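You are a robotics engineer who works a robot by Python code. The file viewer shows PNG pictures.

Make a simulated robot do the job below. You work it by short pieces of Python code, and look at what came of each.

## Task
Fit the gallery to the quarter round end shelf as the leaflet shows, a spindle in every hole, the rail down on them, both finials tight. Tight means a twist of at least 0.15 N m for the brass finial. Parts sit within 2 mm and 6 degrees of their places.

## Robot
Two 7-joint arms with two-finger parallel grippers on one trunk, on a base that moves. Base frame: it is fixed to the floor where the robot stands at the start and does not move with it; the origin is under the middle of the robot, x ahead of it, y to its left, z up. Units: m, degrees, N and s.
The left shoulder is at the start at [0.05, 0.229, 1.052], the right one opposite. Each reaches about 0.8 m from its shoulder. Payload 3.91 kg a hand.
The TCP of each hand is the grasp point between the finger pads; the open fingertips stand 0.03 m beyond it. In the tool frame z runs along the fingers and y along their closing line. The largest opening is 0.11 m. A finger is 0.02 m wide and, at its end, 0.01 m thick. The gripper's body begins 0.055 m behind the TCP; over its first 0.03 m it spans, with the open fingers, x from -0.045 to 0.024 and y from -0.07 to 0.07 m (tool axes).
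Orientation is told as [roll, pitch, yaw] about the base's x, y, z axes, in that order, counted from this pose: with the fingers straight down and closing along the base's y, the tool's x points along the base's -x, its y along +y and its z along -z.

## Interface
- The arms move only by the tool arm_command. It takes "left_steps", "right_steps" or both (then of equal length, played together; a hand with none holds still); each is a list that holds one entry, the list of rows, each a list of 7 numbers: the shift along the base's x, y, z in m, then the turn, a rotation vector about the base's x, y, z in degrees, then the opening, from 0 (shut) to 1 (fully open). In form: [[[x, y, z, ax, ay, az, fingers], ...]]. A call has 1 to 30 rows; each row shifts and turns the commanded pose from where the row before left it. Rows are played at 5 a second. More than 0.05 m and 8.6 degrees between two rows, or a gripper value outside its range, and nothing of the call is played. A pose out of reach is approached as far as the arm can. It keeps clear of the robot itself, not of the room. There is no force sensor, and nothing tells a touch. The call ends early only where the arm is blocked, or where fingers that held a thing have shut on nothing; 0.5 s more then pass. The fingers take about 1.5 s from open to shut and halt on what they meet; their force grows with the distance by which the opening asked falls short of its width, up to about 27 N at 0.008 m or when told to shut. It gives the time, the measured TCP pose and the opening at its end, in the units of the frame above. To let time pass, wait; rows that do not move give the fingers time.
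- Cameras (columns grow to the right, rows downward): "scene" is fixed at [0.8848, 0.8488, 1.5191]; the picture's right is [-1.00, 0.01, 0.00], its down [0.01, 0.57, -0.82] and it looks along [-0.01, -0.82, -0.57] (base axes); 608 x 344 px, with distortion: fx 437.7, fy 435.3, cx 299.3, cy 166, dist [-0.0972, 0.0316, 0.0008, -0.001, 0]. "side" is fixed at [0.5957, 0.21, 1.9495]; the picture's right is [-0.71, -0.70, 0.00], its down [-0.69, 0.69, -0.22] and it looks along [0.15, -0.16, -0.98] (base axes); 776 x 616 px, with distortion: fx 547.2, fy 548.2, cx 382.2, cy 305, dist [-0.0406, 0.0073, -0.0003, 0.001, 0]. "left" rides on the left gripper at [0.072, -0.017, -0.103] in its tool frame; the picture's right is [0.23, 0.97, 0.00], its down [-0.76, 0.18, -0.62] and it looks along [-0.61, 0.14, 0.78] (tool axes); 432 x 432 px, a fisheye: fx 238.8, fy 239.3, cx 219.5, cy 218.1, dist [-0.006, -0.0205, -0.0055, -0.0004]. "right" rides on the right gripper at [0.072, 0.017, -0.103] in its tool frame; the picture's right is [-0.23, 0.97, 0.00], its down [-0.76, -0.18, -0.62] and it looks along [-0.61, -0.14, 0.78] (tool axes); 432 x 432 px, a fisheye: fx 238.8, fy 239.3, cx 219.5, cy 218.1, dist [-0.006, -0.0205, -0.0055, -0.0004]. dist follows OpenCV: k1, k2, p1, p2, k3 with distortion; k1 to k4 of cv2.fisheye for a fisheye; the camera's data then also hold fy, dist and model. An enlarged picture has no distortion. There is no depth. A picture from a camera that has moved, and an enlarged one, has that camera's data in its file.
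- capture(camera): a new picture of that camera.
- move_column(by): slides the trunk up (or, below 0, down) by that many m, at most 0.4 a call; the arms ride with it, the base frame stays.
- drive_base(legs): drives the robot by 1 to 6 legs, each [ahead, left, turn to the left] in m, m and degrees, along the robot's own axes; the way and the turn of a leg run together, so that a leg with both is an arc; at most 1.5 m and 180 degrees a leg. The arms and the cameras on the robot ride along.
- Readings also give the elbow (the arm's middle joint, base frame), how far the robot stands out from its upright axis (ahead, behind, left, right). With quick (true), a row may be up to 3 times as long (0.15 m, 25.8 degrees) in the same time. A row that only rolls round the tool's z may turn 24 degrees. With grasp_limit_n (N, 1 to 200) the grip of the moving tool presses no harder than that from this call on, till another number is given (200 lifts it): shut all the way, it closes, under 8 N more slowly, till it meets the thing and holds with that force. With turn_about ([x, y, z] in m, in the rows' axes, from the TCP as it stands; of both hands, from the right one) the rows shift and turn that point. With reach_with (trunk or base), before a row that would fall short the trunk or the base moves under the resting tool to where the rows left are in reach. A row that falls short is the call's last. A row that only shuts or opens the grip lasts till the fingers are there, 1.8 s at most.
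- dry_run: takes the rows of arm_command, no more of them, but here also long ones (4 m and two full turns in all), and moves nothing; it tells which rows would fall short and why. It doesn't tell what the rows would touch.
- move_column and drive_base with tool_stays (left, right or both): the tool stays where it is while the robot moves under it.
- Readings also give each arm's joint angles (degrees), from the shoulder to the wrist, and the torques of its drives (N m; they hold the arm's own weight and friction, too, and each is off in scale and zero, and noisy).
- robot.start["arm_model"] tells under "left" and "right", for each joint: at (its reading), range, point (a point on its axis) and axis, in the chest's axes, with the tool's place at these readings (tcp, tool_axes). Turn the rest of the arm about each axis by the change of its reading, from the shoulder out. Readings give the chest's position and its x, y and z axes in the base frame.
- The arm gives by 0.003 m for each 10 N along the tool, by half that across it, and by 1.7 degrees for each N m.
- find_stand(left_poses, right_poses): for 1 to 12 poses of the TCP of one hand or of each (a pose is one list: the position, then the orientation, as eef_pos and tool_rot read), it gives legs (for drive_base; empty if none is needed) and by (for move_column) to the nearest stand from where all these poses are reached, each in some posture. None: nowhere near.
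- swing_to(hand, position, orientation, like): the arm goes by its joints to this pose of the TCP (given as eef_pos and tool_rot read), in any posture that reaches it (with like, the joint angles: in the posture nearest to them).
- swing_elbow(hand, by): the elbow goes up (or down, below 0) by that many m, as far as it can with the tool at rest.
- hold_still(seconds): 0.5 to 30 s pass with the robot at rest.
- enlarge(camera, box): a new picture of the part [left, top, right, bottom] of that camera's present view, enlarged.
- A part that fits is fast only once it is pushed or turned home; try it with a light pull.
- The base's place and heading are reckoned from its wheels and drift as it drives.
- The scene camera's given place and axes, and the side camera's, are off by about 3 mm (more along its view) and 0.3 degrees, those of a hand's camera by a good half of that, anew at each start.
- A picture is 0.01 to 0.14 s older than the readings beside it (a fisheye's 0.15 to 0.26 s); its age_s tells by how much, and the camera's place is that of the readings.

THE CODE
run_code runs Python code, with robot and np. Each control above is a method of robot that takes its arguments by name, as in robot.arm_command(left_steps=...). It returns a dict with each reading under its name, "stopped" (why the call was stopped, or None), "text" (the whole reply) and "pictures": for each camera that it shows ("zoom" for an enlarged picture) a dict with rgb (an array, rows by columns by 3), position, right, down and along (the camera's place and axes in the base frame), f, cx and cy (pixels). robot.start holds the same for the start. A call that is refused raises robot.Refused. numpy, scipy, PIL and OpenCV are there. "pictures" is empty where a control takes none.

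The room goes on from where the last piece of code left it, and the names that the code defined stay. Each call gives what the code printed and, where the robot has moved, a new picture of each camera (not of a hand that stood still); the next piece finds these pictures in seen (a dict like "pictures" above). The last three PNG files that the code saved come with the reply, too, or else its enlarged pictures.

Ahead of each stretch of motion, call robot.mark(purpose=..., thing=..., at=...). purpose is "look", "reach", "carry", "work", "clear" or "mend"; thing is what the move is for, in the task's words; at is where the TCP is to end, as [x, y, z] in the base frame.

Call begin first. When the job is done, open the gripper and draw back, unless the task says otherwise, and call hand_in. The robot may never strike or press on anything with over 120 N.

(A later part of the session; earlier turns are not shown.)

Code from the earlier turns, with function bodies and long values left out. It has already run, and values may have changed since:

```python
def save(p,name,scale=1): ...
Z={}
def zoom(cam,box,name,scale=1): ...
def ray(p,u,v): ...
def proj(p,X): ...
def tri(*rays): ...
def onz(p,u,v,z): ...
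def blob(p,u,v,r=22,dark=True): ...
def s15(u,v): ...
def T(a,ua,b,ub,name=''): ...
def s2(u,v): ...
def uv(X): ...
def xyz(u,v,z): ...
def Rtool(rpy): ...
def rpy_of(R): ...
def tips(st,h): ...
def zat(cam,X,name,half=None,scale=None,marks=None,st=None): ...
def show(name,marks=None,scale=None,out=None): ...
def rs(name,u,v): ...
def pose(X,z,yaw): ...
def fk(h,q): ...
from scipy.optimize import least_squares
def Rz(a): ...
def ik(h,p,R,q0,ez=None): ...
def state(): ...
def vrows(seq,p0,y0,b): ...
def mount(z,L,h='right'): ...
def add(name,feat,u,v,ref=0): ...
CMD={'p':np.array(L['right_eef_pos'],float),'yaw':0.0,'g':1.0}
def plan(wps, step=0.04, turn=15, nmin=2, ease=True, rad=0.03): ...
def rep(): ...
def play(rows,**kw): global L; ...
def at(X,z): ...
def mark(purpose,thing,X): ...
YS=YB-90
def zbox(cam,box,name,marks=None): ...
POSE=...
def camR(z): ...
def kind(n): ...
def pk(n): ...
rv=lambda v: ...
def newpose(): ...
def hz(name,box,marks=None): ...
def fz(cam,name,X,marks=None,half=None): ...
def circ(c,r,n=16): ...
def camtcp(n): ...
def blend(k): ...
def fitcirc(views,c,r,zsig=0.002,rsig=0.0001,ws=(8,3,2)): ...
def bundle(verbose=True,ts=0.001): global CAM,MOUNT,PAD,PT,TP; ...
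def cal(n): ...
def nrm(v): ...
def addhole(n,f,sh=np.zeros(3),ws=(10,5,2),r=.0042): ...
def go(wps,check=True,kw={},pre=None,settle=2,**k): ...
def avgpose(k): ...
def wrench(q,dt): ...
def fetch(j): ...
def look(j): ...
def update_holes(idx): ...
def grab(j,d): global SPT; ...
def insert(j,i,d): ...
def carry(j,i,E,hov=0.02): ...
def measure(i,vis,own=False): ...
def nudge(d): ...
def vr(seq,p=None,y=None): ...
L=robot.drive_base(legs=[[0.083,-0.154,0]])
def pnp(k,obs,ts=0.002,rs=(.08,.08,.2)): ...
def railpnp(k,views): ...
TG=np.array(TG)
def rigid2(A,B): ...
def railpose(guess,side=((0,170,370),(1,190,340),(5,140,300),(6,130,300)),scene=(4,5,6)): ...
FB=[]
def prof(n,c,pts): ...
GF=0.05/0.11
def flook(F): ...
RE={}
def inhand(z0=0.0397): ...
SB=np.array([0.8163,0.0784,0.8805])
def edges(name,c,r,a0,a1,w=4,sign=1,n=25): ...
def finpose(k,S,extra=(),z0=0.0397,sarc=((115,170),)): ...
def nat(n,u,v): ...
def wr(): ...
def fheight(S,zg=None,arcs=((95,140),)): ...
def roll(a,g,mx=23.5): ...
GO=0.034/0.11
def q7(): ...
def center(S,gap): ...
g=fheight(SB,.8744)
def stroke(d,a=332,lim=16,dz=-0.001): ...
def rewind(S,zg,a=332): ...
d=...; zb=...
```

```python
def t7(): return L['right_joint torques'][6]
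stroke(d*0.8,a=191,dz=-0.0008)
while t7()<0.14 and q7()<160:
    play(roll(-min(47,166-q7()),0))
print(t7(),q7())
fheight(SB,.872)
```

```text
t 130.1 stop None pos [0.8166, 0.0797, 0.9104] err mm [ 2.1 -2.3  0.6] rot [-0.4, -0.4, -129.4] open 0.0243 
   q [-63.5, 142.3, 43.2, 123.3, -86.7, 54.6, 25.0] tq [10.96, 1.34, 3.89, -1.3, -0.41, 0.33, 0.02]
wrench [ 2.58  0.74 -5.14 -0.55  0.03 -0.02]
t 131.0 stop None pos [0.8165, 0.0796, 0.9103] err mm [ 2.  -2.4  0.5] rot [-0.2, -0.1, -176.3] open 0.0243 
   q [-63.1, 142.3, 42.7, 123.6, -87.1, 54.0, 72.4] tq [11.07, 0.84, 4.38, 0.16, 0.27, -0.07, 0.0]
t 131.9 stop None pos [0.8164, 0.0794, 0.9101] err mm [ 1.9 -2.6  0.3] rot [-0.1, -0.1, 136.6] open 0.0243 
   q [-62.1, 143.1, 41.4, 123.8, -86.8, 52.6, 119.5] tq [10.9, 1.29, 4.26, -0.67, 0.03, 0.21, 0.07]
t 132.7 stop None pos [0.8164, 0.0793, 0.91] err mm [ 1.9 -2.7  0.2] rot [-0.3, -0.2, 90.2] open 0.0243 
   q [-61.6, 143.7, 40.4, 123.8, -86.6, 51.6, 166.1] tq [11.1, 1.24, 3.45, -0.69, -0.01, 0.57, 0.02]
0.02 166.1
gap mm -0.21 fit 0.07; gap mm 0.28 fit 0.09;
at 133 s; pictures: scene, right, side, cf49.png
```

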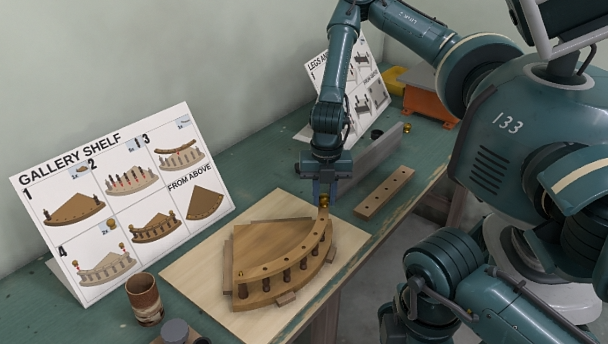

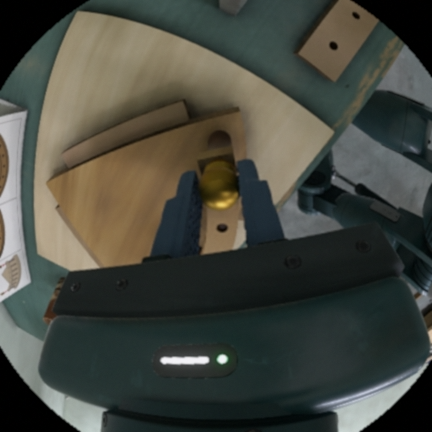

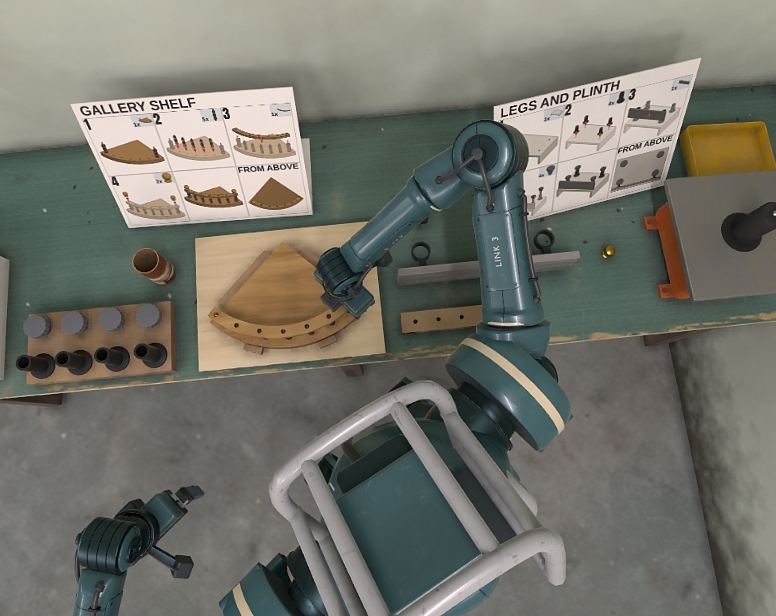

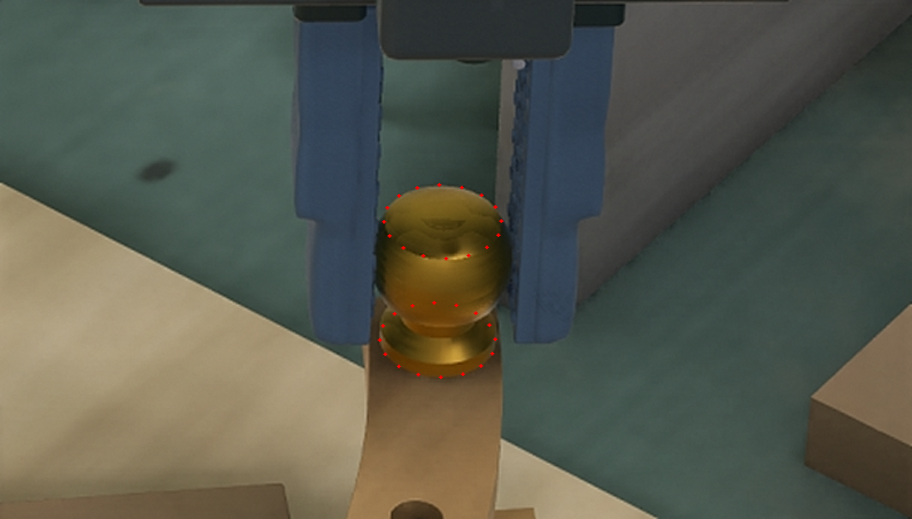

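```python
d,zb=rewind(SB,.8717,a=235)
assert np.linalg.norm(d)<0.0025
stroke(d*0.7,a=55,dz=-0.0003)
while t7()<0.14 and q7()<160:
    play(roll(-min(45,166-q7()),0))
print(t7(),q7(),CMD['yaw']%360)
fheight(SB,.872)
```

```text
t 136.2 stop None pos [0.8166, 0.0793, 0.9108] err mm [ 2.1 -2.7  1. ] rot [0.1, -0.2, -34.6] open 0.0337 
   q [-64.6, 141.0, 44.7, 123.8, -88.4, 55.9, -69.0] tq [10.66, 1.21, 5.02, -0.61, 0.02, 0.08, -0.01]
gap mm 0.37 fit 0.74; gap mm 0.02 fit 0.32; 
base [ 0.03 -0.23 37.8 ] 0.072 cap [ 0.07 -0.16 10.8 ] 0.002
shift mm [-0.15 -0.13 -0.  ]
t 137.9 stop None pos [0.8164, 0.0793, 0.9106] err mm [ 2.  -2.6  1.1] rot [-0.1, -0.2, -90.1] open 0.0245 
   q [-64.1, 141.7, 44.0, 123.6, -87.8, 55.4, -13.6] tq [10.15, 1.58, 3.96, -0.07, 0.04, -0.15, 0.03]
wrench [-0.31  2.06 -5.92 -0.2  -0.12 -0.03]
t 138.7 stop None pos [0.8162, 0.0794, 0.9105] err mm [ 1.8 -2.5  1. ] rot [-0.1, -0.3, -135.0] open 0.0245 
   q [-63.5, 142.1, 43.2, 123.6, -87.2, 54.6, 31.0] tq [11.04, 1.87, 4.48, -0.7, 0.13, 0.0, 0.06]
t 139.5 stop None pos [0.8171, 0.0795, 0.9103] err mm [ 2.7 -2.4  0.8] rot [0.0, -0.3, -179.6] open 0.025 
   q [-63.0, 142.5, 42.4, 123.4, -86.7, 53.6, 75.1] tq [10.79, 0.57, 3.37, -1.17, -0.12, 0.22, 0.25]
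0.25 75.1 180.0999999999999
gap mm 1.86 fit 0.17; gap mm -0.82 fit 0.41;
at 139 s; pictures: scene, right, side, cf50.png, h51a.png, cf52.png
```

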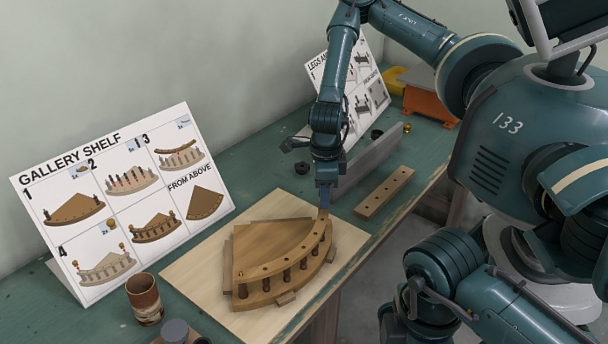

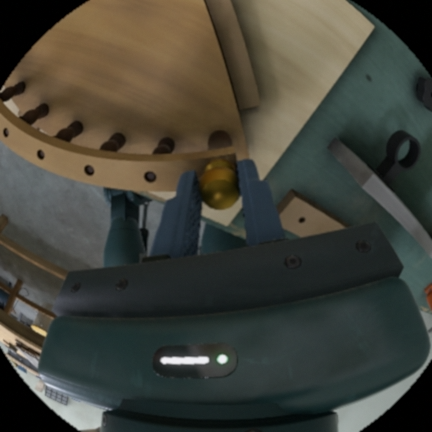

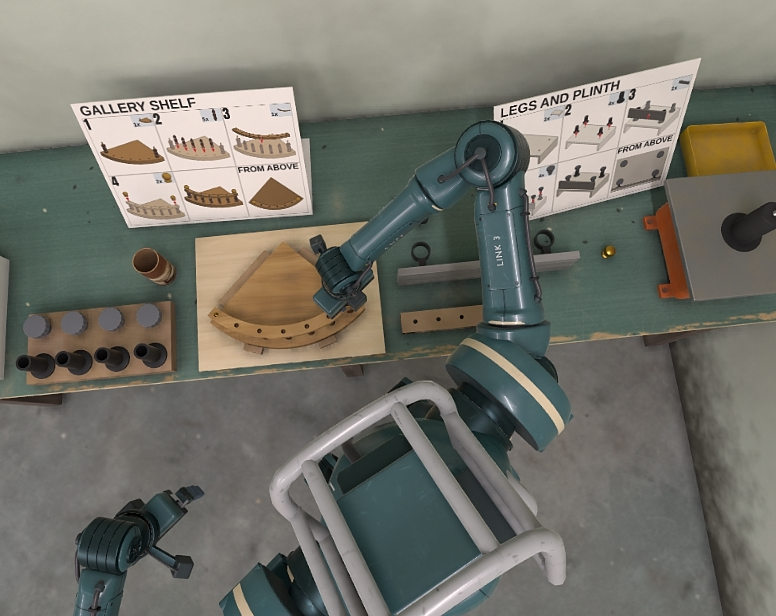

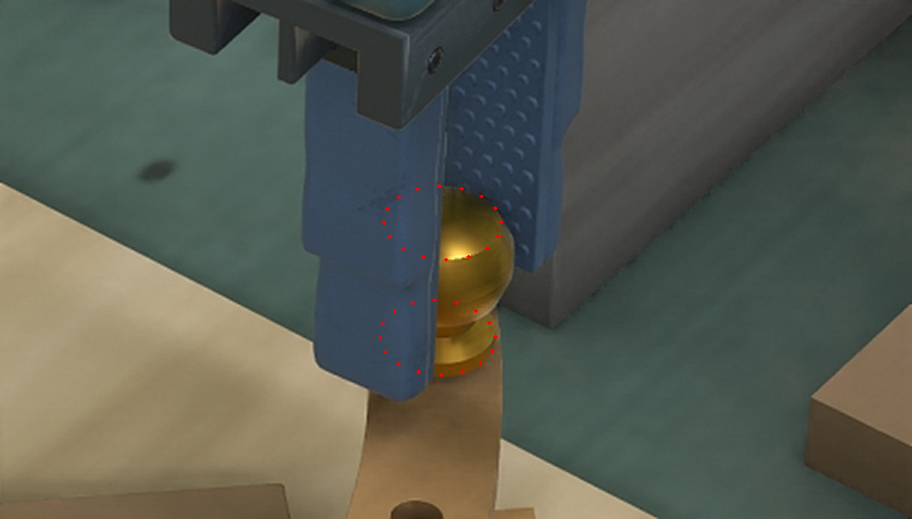

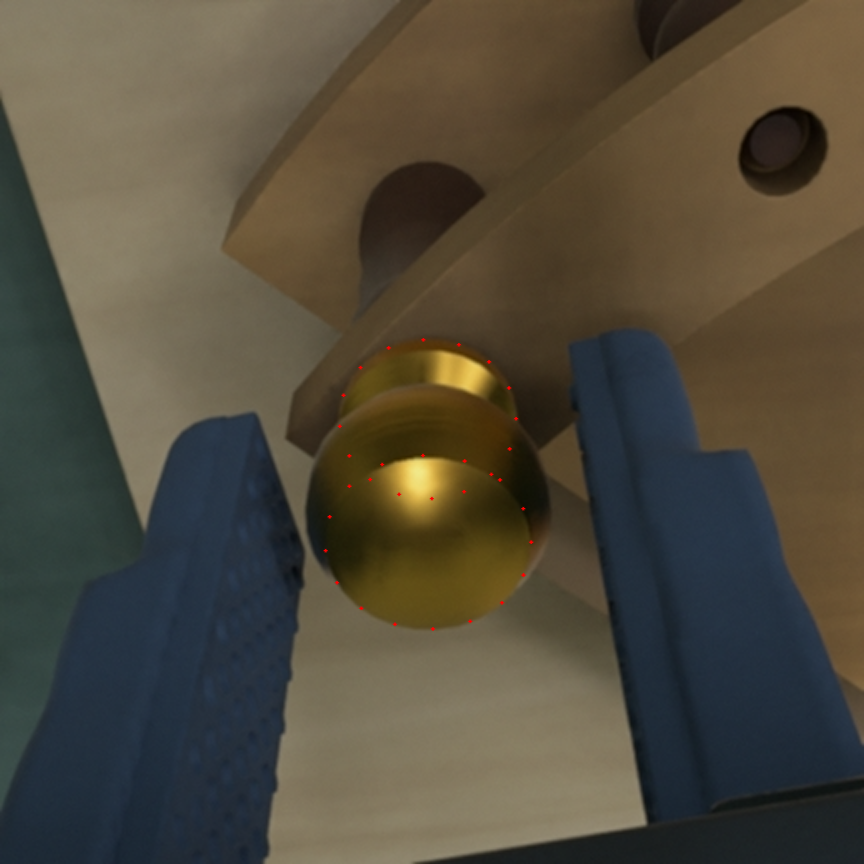

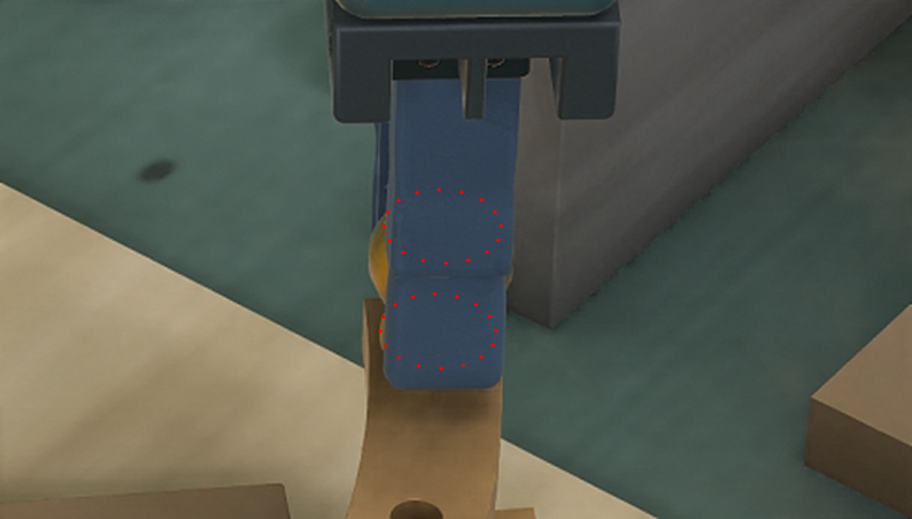

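```python
play([[0,0,0,0,0,-8,0],[0,0,0,0,0,-7,0]],grasp_limit_n=20)
L=robot.hold_still(seconds=0.5); rep(); print(CMD['yaw']%360)
```

```text
t 140.2 stop None pos [0.8169, 0.0793, 0.9103] err mm [ 2.5 -2.6  0.8] rot [-0.2, -0.3, 165.4] open 0.025 
   q [-63.0, 142.3, 42.5, 123.5, -86.8, 53.7, 90.2] tq [11.05, 1.47, 4.46, -0.56, 0.03, 0.06, 0.16]
t 140.7 stop None pos [0.8169, 0.0793, 0.9103] err mm [ 2.5 -2.6  0.8] rot [-0.2, -0.3, 165.4] open 0.0249 
   q [-63.0, 142.3, 42.5, 123.5, -86.8, 53.7, 90.2] tq [10.86, 1.16, 4.92, -0.4, -0.02, 0.05, -0.07]
165.0999999999999
at 141 s; pictures: scene, right, side
```

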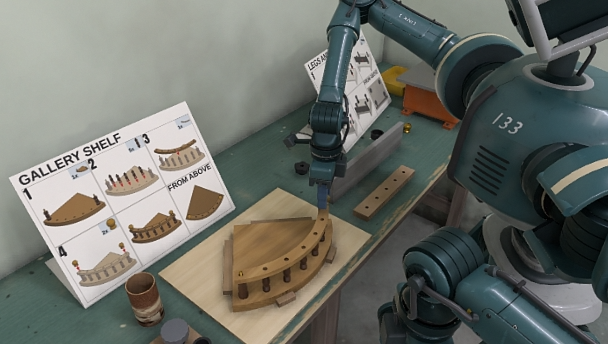

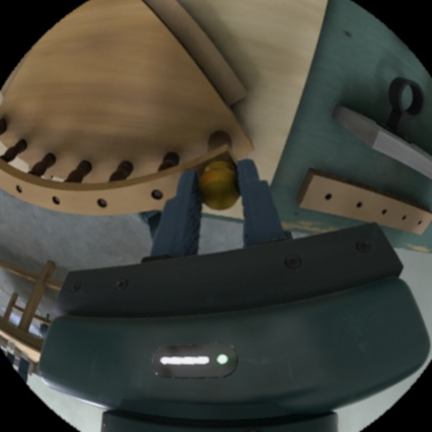

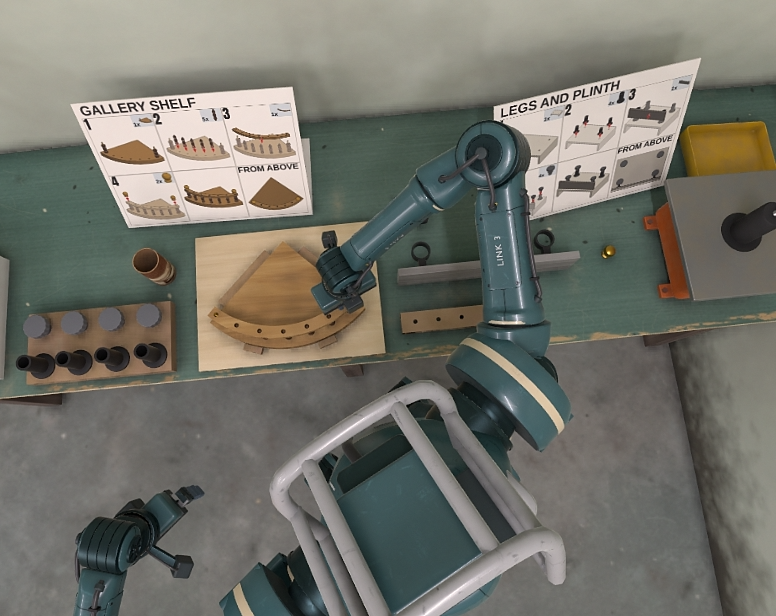

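```python
play([[0]*7]+roll(-45,0),grasp_limit_n=200); print(CMD['yaw']%360)
fheight(SB,.8716)
```

```text
t 141.7 stop None pos [0.8159, 0.0794, 0.9089] err mm [ 1.5 -2.5 -0.6] rot [-0.3, -0.4, 120.7] open 0.0246 
   q [-62.3, 142.9, 41.3, 123.7, -87.0, 52.4, 135.3] tq [11.2, 1.22, 4.39, -0.34, 0.07, 0.18, 0.27]
120.09999999999991
gap mm -0.42 fit 0.04; gap mm -0.14 fit 0.05;
at 142 s; pictures: scene, right, side, cf53.png
```

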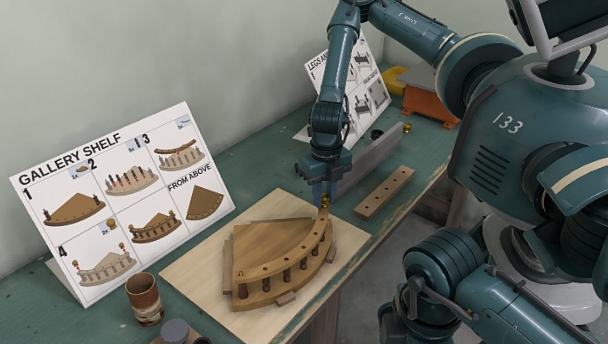

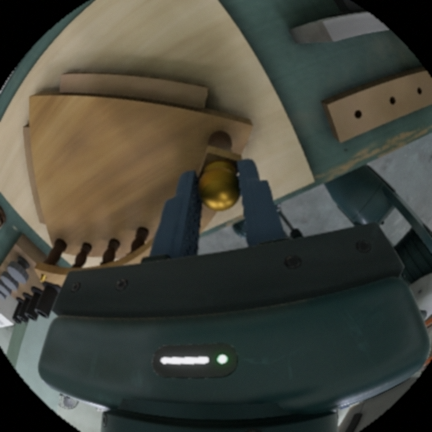

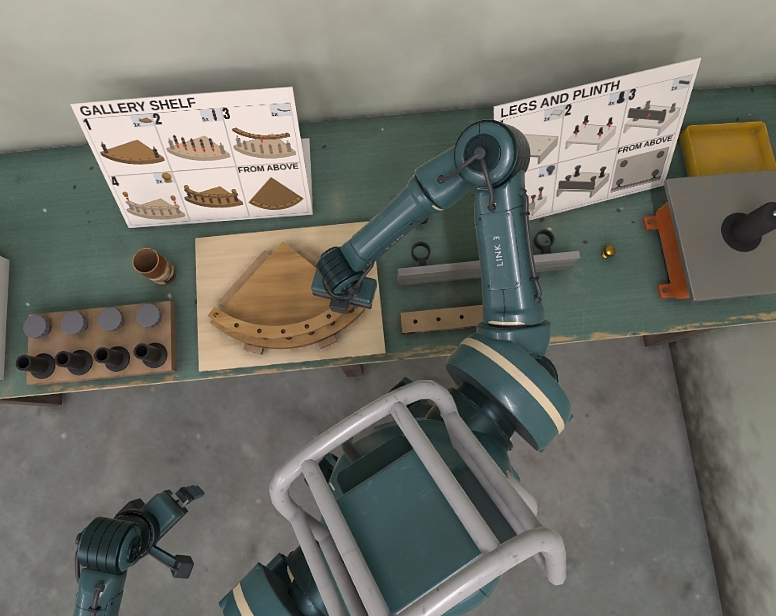

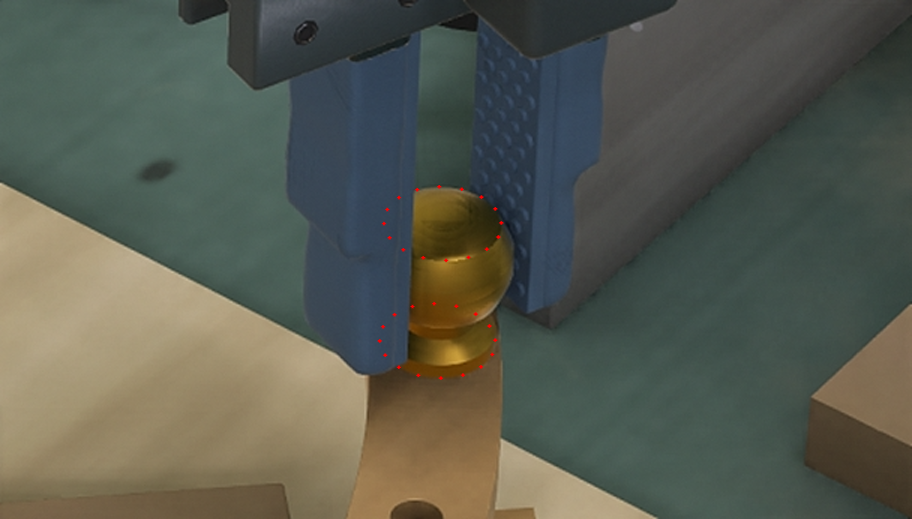

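```python
F=FB[0]; SA=at(TG[6],.8805); y0=CMD['yaw']; print(y0)
for y in (48,60):
    seq=[(at(CMD['p'],.96),y0),(xyz(.665,.45,.955),y0+30),(xyz(.665,.25,.95),y0+70),(at(F,.94),YS),(at(F,.818),YS),(at(F,.95),YS),(xyz(.665,.25,.955),-75),(xyz(.665,.5,.96),-15),(at(SA,.96),y),(at(SA,.91),y),(at(SA,.91),y-160),(at(SA,.91),y-320)]
    print(y,robot.dry_run(right_steps=[vr(seq)])['text'])
```

```text
-239.9000000000001
48 right hand would fall short: row 9, 10, 11, 12 (row 9: joint 1, 2 at its end (1 is at the shoulder); short by 0.194 m and 34.0 degrees; another posture of the arm reaches the last pose; with reach_with the robot looks for a place from which the rows are in reach)
60 right hand would fall short: row 9, 10, 11, 12 (row 9: joint 1, 2 at its end (1 is at the shoulder); short by 0.195 m and 40.0 degrees; another posture of the arm reaches the last pose; with reach_with the robot looks for a place from which the rows are in reach)
at 142 s; pictures: scene, side
```

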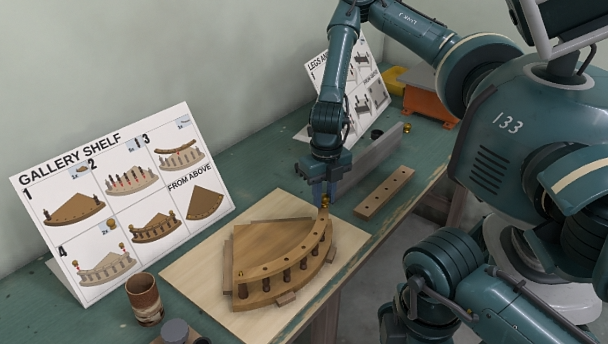

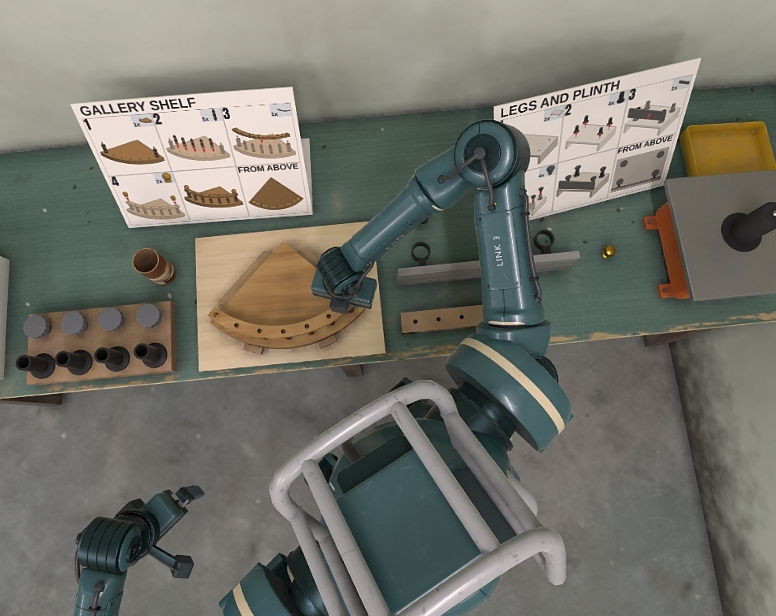

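```python
import itertools
res={}
for (u1,z1),(u2,z2) in itertools.product([(.665,.95),(.665,1.03),(.62,.93),(.72,.95),(.70,1.08)],[(.665,.955),(.665,1.02),(.72,.96),(.62,.95)]):
    seq=[(at(CMD['p'],.96),y0),(xyz(u1,.45,z1),y0+30),(xyz(u1,.25,z1),y0+70),(at(F,max(z1-.03,.93)),YS),(at(F,.818),YS),(at(F,z2-.01),YS),(xyz(u2,.25,z2),-75),(xyz(u2,.5,z2),-15),(at(SA,.96),48),(at(SA,.91),48)]
    t=robot.dry_run(right_steps=[vr(seq)])['text']; print(u1,z1,u2,z2,t[:110])
```

```text
0.665 0.95 0.665 0.955 right hand would fall short: row 9, 10 (row 9: joint 1, 2 at its end (1 is at the shoulder); short by 0.196 m 
0.665 0.95 0.665 1.02 right hand would fall short: row 9, 10 (row 9: joint 1, 2 at its end (1 is at the shoulder); short by 0.187 m 
0.665 0.95 0.72 0.96 right hand would fall short: row 9, 10 (row 9: joint 1, 2 at its end (1 is at the shoulder); short by 0.201 m 
0.665 0.95 0.62 0.95 right hand would fall short: row 9, 10 (row 9: joint 1, 2 at its end (1 is at the shoulder); short by 0.197 m 
0.665 1.03 0.665 0.955 right hand would fall short: row 9, 10 (row 9: joint 1, 2 at its end (1 is at the shoulder); short by 0.197 m 
0.665 1.03 0.665 1.02 right hand would fall short: row 9, 10 (row 9: joint 1, 2 at its end (1 is at the shoulder); short by 0.187 m 
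0.665 1.03 0.72 0.96 right hand would fall short: row 9, 10 (row 9: joint 1, 2 at its end (1 is at the shoulder); short by 0.201 m 
0.665 1.03 0.62 0.95 right hand would fall short: row 9, 10 (row 9: joint 1, 2 at its end (1 is at the shoulder); short by 0.198 m 
0.62 0.93 0.665 0.955 every row is in reach
0.62 0.93 0.665 1.02 every row is in reach
0.62 0.93 0.72 0.96 every row is in reach
0.62 0.93 0.62 0.95 every row is in reach
0.72 0.95 0.665 0.955 right hand would fall short: row 9, 10 (row 9: joint 1, 2 at its end (1 is at the shoulder); short by 0.196 m 
0.72 0.95 0.665 1.02 right hand would fall short: row 9, 10 (row 9: joint 1, 2 at its end (1 is at the shoulder); short by 0.187 m 
0.72 0.95 0.72 0.96 right hand would fall short: row 9, 10 (row 9: joint 1, 2 at its end (1 is at the shoulder); short by 0.201 m 
0.72 0.95 0.62 0.95 right hand would fall short: row 9, 10 (row 9: joint 1, 2 at its end (1 is at the shoulder); short by 0.197 m 
0.7 1.08 0.665 0.955 right hand would fall short: row 4, 9, 10 (row 4: joint 1, 6 at its end (1 is at the shoulder); short by 0.246
0.7 1.08 0.665 1.02 right hand would fall short: row 4, 9, 10 (row 4: joint 1, 6 at its end (1 is at the shoulder); short by 0.246
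0.7 1.08 0.72 0.96 right hand would fall short: row 4, 9, 10 (row 4: joint 1, 6 at its end (1 is at the shoulder); short by 0.246
0.7 1.08 0.62 0.95 right hand would fall short: row 4, 9, 10 (row 4: joint 1, 6 at its end (1 is at the shoulder); short by 0.246
at 142 s; pictures: scene, side
```

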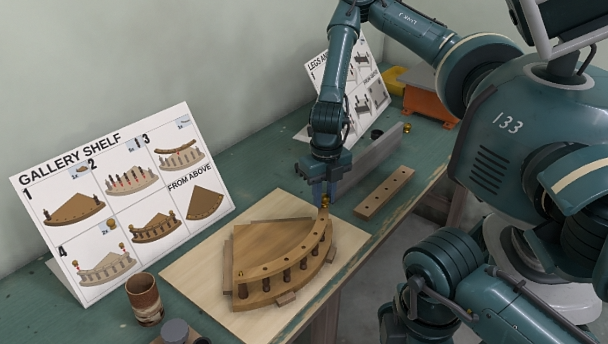

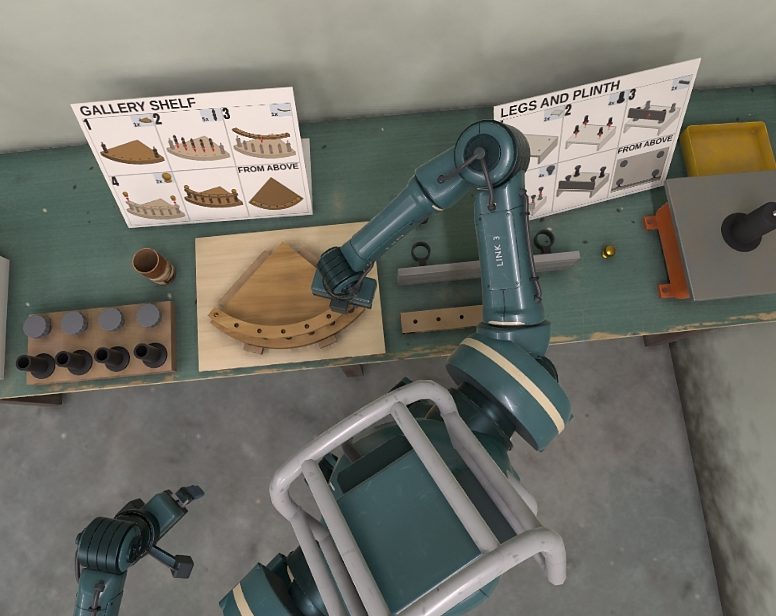

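```python
E=np.array([0.002,-0.0035,-0.0007])
def merge(rows,n):
    a=np.array(rows); return [np.r_[a[i:i+n,:6].sum(0),a[min(i+n,len(a))-1,6]].tolist() for i in range(0,len(a),n)]
def way(u1,z1): return [(at(CMD['p'],.955),y0,0.044/0.11),(xyz(u1,.45,z1),y0+30,GF),(xyz(u1,.25,z1),y0+70,GF),(at(F,.925)-E,YS,GF),(at(F,.818)-E,YS,GF)]
for u1,z1 in [(.62,.93),(.61,.925),(.60,.92),(.63,.93),(.62,.94),(.62,.915),(.64,.92)]:
    rows=plan(way(u1,z1),rad=0.04,step=0.048)
    back=[(at(F,.945),YS),(xyz(.665,.25,.955),-75),(xyz(.665,.5,.96),-15),(at(SA,.96),48),(at(SA,.91),48)]
    t=robot.dry_run(right_steps=[merge(rows,1 if len(rows)<=25 else 2)+vr(back,at(F,.818)-E,YS)])['text']; print(u1,z1,len(rows),t[:120])
```

```text
0.62 0.93 18 right hand would fall short: row 22, 23 (row 22: joint 1, 2 at its end (1 is at the shoulder); short by 0.198 m and 35.0
0.61 0.925 18 right hand would fall short: row 22, 23 (row 22: joint 1, 2 at its end (1 is at the shoulder); short by 0.198 m and 35.0
0.6 0.92 18 right hand would fall short: row 22, 23 (row 22: joint 1, 2 at its end (1 is at the shoulder); short by 0.197 m and 35.0
0.63 0.93 18 right hand would fall short: row 22, 23 (row 22: joint 1, 2 at its end (1 is at the shoulder); short by 0.198 m and 35.0
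0.62 0.94 18 right hand would fall short: row 22, 23 (row 22: joint 1, 2 at its end (1 is at the shoulder); short by 0.198 m and 35.0
0.62 0.915 18 right hand would fall short: row 22, 23 (row 22: joint 1, 2 at its end (1 is at the shoulder); short by 0.198 m and 35.0
0.64 0.92 18 right hand would fall short: row 22, 23 (row 22: joint 1, 2 at its end (1 is at the shoulder); short by 0.198 m and 35.0
at 142 s; pictures: scene, side
```

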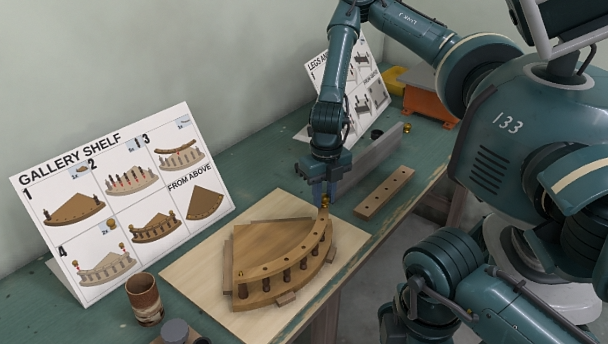

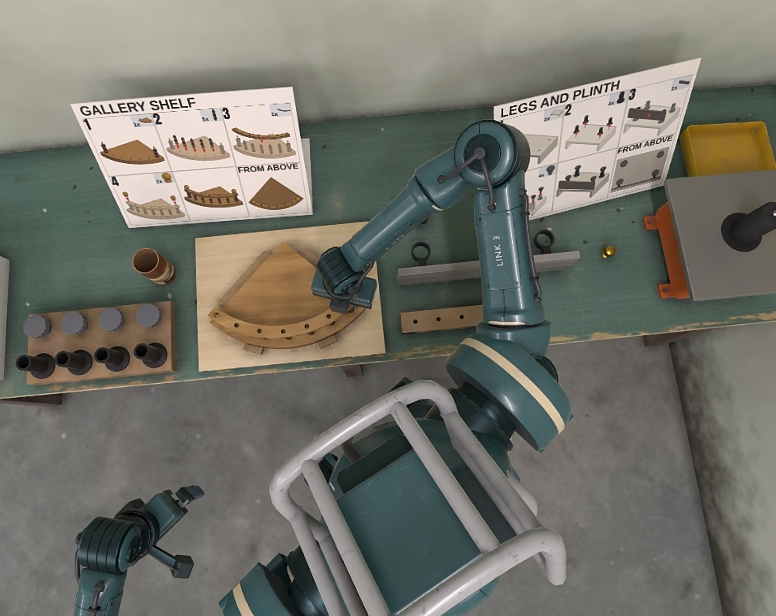

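```python
mark('clear','first finial',at(CMD['p'],.955))
play([[0,0,0,0,0,0,0.04/0.11]])
mark('reach','second finial',at(F,.818))
go(way(.64,.935),rad=0.04,step=0.045)
def fcenter(F):
    k,a,p,R=flook(F)
    cf,rf,e=fitcirc([(a,-160,-25,-1)],F+[-.0005,-.0005,.0025],.01057,zsig=1e-6,rsig=2e-5,ws=(8,4,2)); print('flange',R.T@(cf-p)*1000,rf,e)
    cc,rc,e=fitcirc([(a,-160,-20,-1),(a,70,150,-1)],cf+[0,0,.0245],.01057,zsig=1e-6,rsig=3e-4,ws=(6,3,2)); print('cap',R.T@(cc-p)*1000,rc,e)
    show(a,np.r_[circ(cf,rf),circ(cc,rc)]); t=R.T@((cf+cc)/2-p); t[2]=0; return R@t,(R.T@(cf-p))[2]+.0025
d,z0=fcenter(F); print(L['right_elbow'])
fz('side','stA',SA,half=50); fz('scene','ctA',SA,half=40)
```

```text
t 142.2 stop None pos [0.8159, 0.0794, 0.9088] err mm [ 1.5 -2.5 -0.7] rot [-0.3, -0.2, 120.2] open 0.0404 
   q [-62.3, 142.9, 41.2, 123.7, -87.0, 52.3, 135.8] tq [10.7, 1.58, 4.81, -0.49, 0.01, 0.03, 0.07]
t 146.7 stop None pos [0.5058, -0.4183, 0.819] err mm [ 4.6 -4.4  0.3] rot [-0.1, -0.1, -129.4] open 0.0504 
   q [-50.2, 37.4, 66.4, 85.5, -120.9, 90.5, -101.3] tq [-4.32, 8.07, 4.94, 2.72, 0.01, -0.02, -0.01]
54
flange [-1.0169 -3.19   37.4303] 0.010570730955234493 0.022122745512104594
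cap [-1.0995 -3.102  12.9303] 0.010715721913905605 0.059776236195774844
[0.3304, -0.1749, 1.0176]
at 147 s; pictures: scene, right, side, h54a.png, stA.png, ctA.png
```

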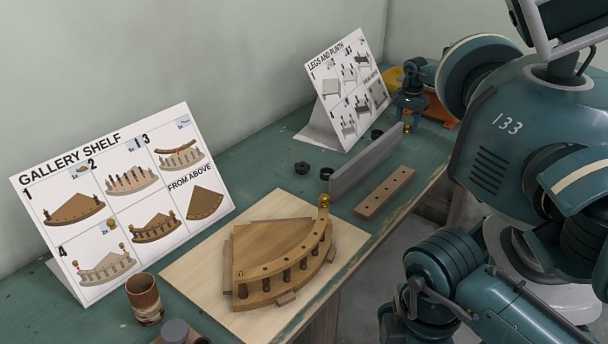

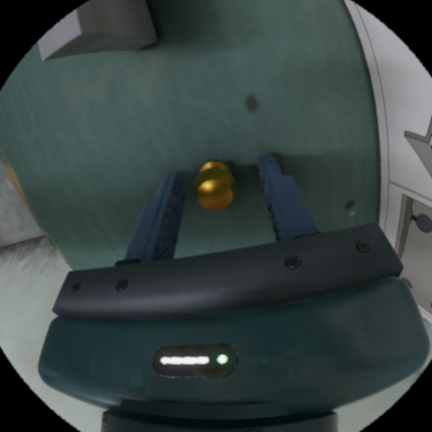

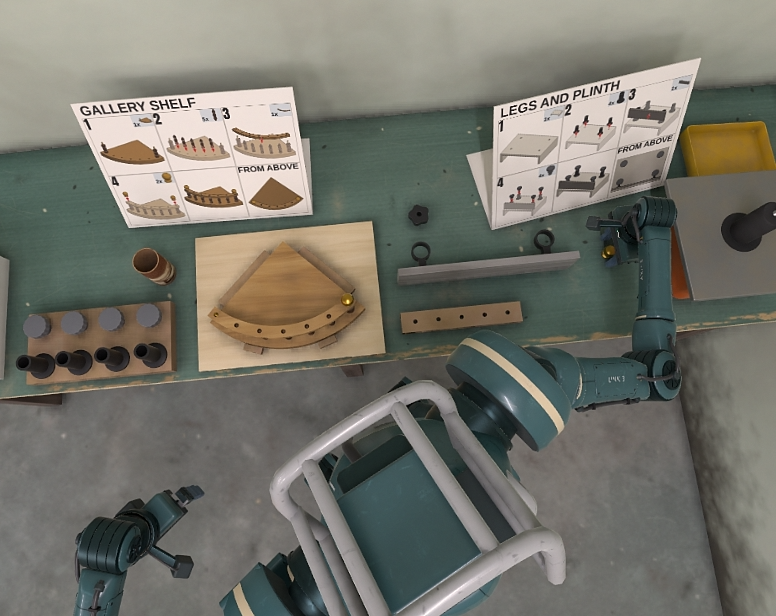

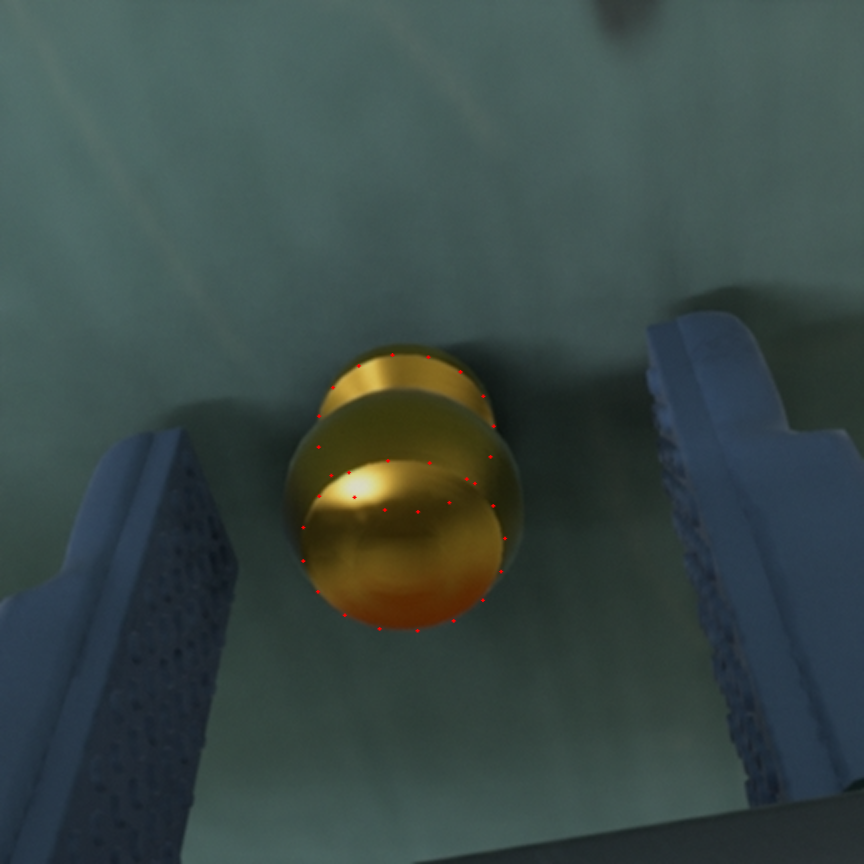

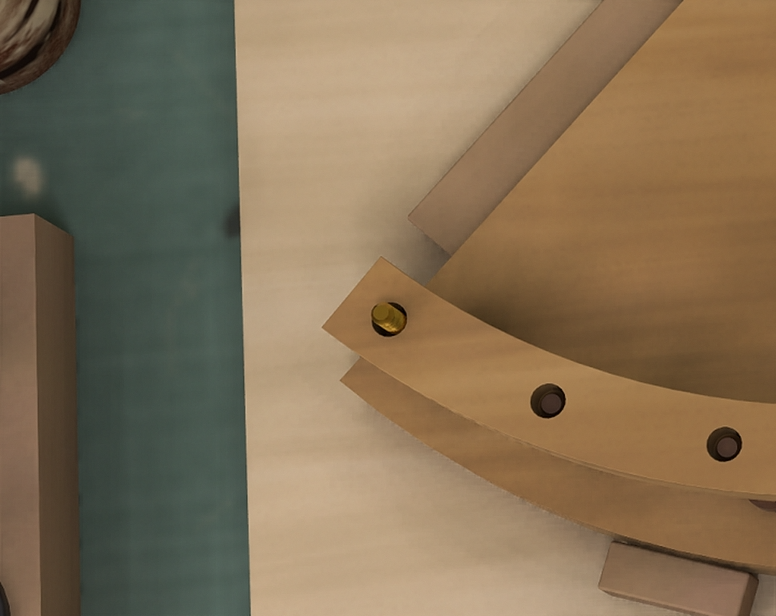

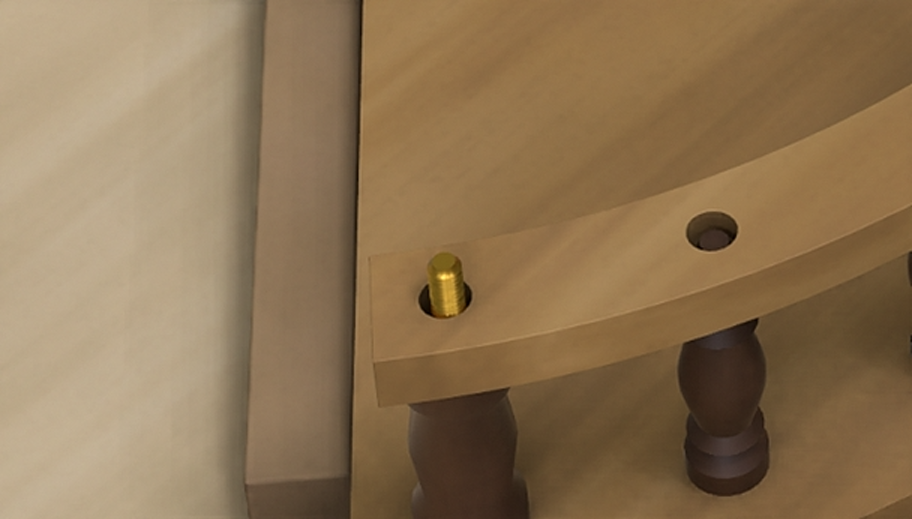

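```python
print(tri(rs('stA',382.5,313),rs('ctA',444.5,261)))
SA=at(tri(rs('stA',382.5,313),rs('ctA',444.5,261))[0],.8805)
for nm,s_,c_ in [('Ai',(381,256),(369,258)),('Ao',(322,327),(373,361))]:
    RE[nm],e=tri(rs('stA',*s_),rs('ctA',*c_)); print(nm,RE[nm],e)
RA={}
for i in (4,5):
    RA[i],r,e=fitcirc([('stA',0,345)],at(TG[i],.8716),.0045,zsig=1e-6,rsig=1e-4,ws=(4,2)); print(i,RA[i],r,e)
play([[float(d[0]),float(d[1]),0,0,0,0,0.04/0.11],[0]*7,[0]*7])
k,ff,fc=inhand(z0)
E=np.array([0.0015,-0.003,-0.0005]); p0=CMD['p'].copy()
def back(u2,z2,y=48): return [(at(p0,z2-.005),YS,0),(xyz(u2,.25,z2),-75,0),(xyz(u2,.48,z2+.005),-25,0),(at(SA,.96)-E,y,0),(at(SA,.926)-E,y,0)]
for u2,z2 in itertools.product((.63,.665,.70),(.925,.94,.96)):
    rows=plan(back(u2,z2),rad=.04,step=.045); print(u2,z2,len(rows),robot.dry_run(right_steps=[rows])['text'][:130])
```

```text
(array([0.9861, 0.2842, 0.8805]), [np.float64(0.0001250296260219487), np.float64(0.00012502962602205938)])
Ai [1.0011 0.275  0.8712] [np.float64(3.563409754734549e-05), np.float64(3.563409754721585e-05)]
Ao [0.9977 0.2985 0.8716] [np.float64(5.222393097526682e-05), np.float64(5.222393097529224e-05)]
4 [0.9    0.2453 0.8716] 0.00456389822537919 0.02473004460129113
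5 [0.9412 0.2699 0.8716] 0.004569744956175864 0.01892093793839662
t 147.8 stop None pos [0.5021, -0.4166, 0.8188] err mm [ 4.  -3.8  0.1] rot [-0.2, -0.2, -129.5] open 0.0245 
   q [-50.6, 36.9, 66.6, 85.8, -120.8, 90.5, -101.5] tq [-3.74, 8.25, 5.89, 2.16, 0.0, -0.05, -0.08]
55 flange [-0.01 -0.12 37.43] 0.017 cap [-0.11 -0.11 12.93] 10.71 0.073
0.63 0.925 26 every row is in reach
0.63 0.94 26 right hand would fall short: row 20, 21, 22, 23, 24, 25, 26 (row 20: joint 1, 2 at its end (1 is at the shoulder); short by 0.006 
0.63 0.96 27 right hand would fall short: row 21, 22, 23, 24, 25, 26, 27 (row 21: joint 1, 2 at its end (1 is at the shoulder); short by 0.007 
0.665 0.925 26 every row is in reach
0.665 0.94 26 right hand would fall short: row 21, 22, 23, 24, 25, 26 (row 21: joint 1, 2 at its end (1 is at the shoulder); short by 0.046 m an
0.665 0.96 27 right hand would fall short: row 21, 22, 23, 24, 25, 26, 27 (row 21: joint 1, 2 at its end (1 is at the shoulder); short by 0.004 
0.7 0.925 26 every row is in reach
0.7 0.94 26 right hand would fall short: row 21, 22, 23, 24, 25, 26 (row 21: joint 1, 2 at its end (1 is at the shoulder); short by 0.047 m an
0.7 0.96 27 right hand would fall short: row 22, 23, 24, 25, 26, 27 (row 22: joint 1, 2 at its end (1 is at the shoulder); short by 0.044 m an
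at 148 s; pictures: scene, right, side, h55a.png
```

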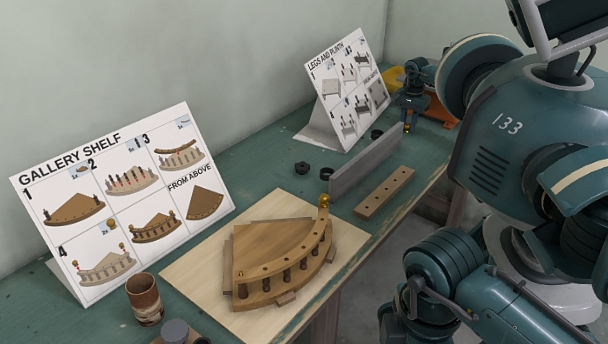

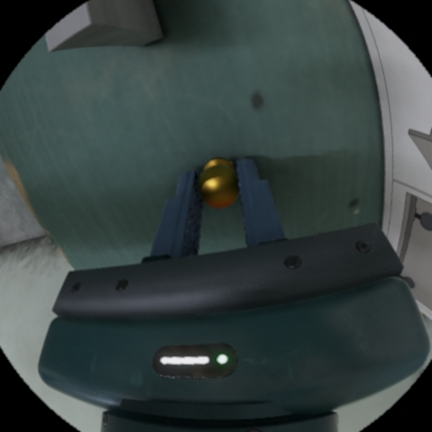

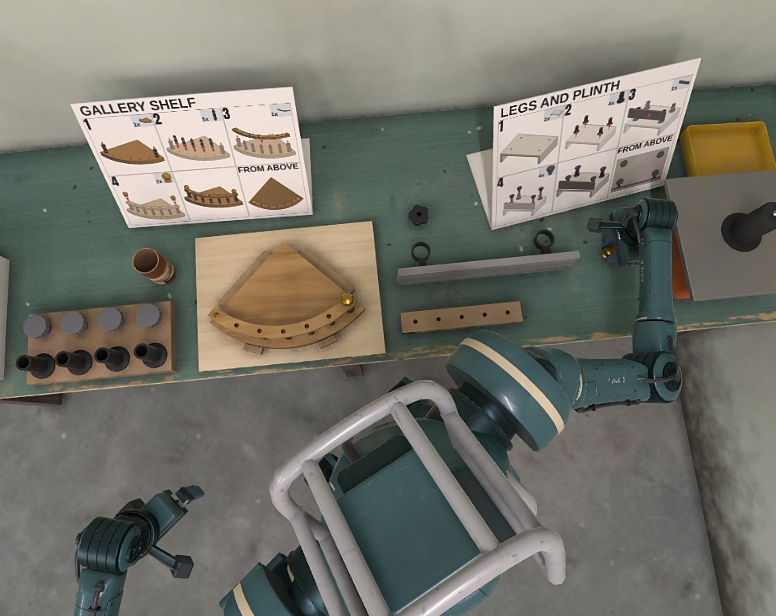

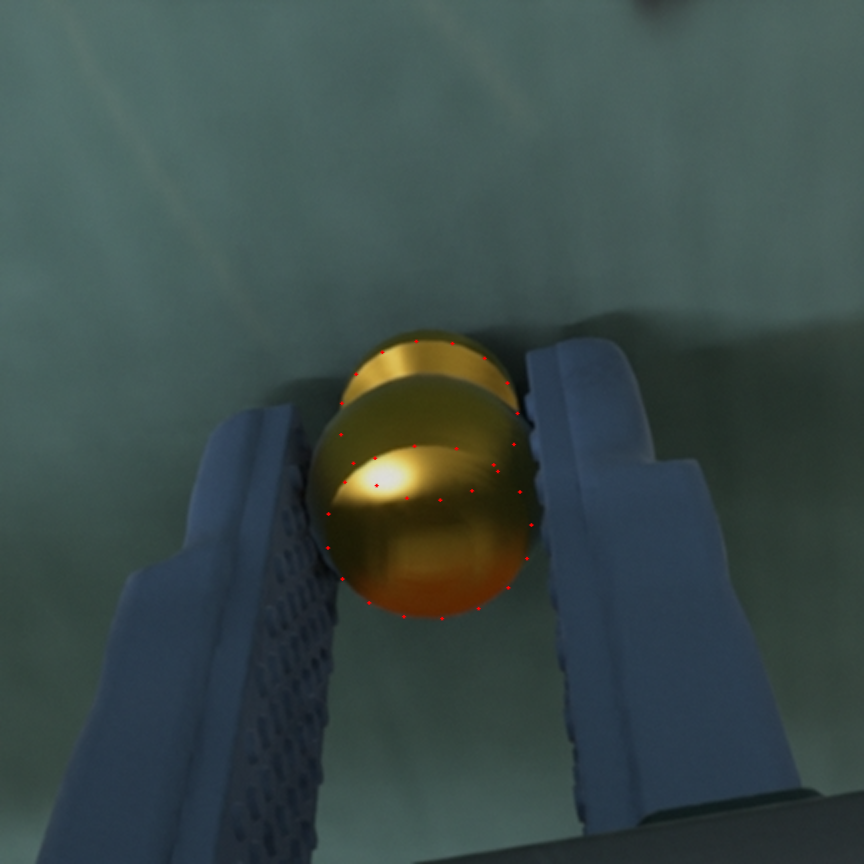

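```python
for y in (48,56):
    rows=plan(back(.69,.912,y),rad=.035,step=.045)
    print(y,len(rows),robot.dry_run(right_steps=[rows[:]+[[0,0,-.014,0,0,0,0],[0,0,0,0,0,-160,0],[0,0,0,0,0,-165,0]][:30-len(rows)]])['text'][:160])
mark('carry','second finial',at(SA,.916))
go(back(.69,.912,54),rad=.035,step=.045)
print(L['text'][:300] if np.linalg.norm(np.array(L['right_eef_pos'])-CMD['p'])>.01 else 'ok')
k,ff,fc=inhand(z0)
hz('h%db'%k,[150,20,340,210],marks=[RE['Ai'],RE['Ao'],RA[4],RA[5],SA])
fz('scene','c%da'%k,SA+[0,0,.008],half=40,marks=[SA])
```

```text
48 26 every row is in reach
56 27 right hand would fall short: row 26, 27, 28 (row 26: joint 7 at its end (1 is at the shoulder); short by 0.018 m and 3.0 degrees; another posture of the arm rea
right hand would fall short: row 25, 26 (row 25: joint 7 at its end (1 is at the shoulder); short by 0.009 m and 2.0 degrees; another posture of the arm reaches the last pose; with reach_with the robot looks for a place from which the rows are in reach)
Traceback (most recent call last):
  File "code73", line 6, in <module>
    go(back(.69,.912,54),rad=.035,step=.045)
    ~~^^^^^^^^^^^^^^^^^^^^^^^^^^^^^^^^^^^^^^
  File "code28", line 18, in go
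    if 'every row' not in t: print(t); raise RuntimeError('reach')
                                       ^^^^^^^^^^^^^^^^^^^^^^^^^^^
RuntimeError: reach
at 148 s; pictures: scene, side
```

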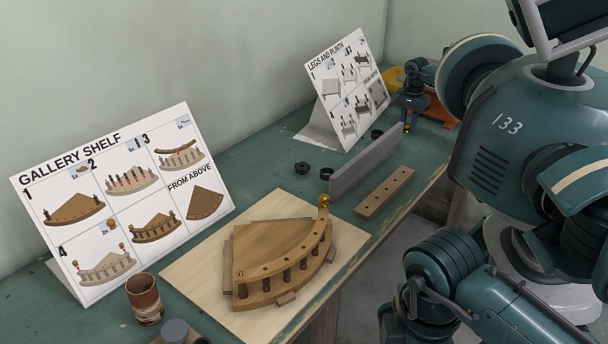

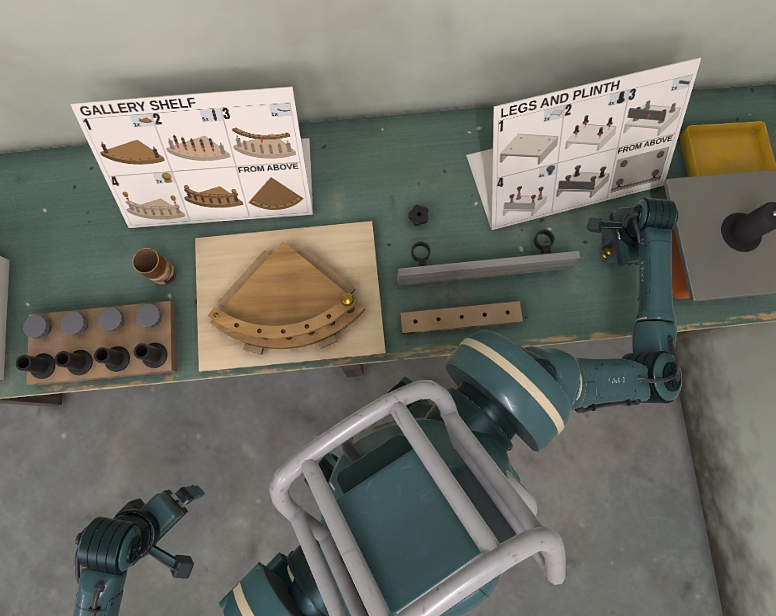

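```python
go(back(.69,.912,45),rad=.035,step=.045)
print(L['text'][:300] if np.linalg.norm(np.array(L['right_eef_pos'])-CMD['p'])>.01 else 'ok')
k,ff,fc=inhand(z0)
hz('h%db'%k,[110,20,300,210],marks=[RE['Ai'],RE['Ao'],RA[4],RA[5],SA])
fz('scene','c%da'%k,SA+[0,0,.008],half=40,marks=[SA])
```

```text
t 154.4 stop None pos [0.983, 0.2852, 0.9274] err mm [-1.6 -2.   0.9] rot [0.2, -0.3, 45.1] open 0.0245 
   q [75.2, 1.2, -76.1, 61.7, -109.5, 94.2, -167.3] tq [16.08, -1.55, 5.92, 1.61, 0.15, -0.02, -0.09]
ok
56 flange [ 0.04  0.04 37.43] 0.071 cap [ 0.01 -0.34 12.93] 10.62 0.058
at 154 s; pictures: scene, right, side, h56a.png, h56b.png, c56a.png
```

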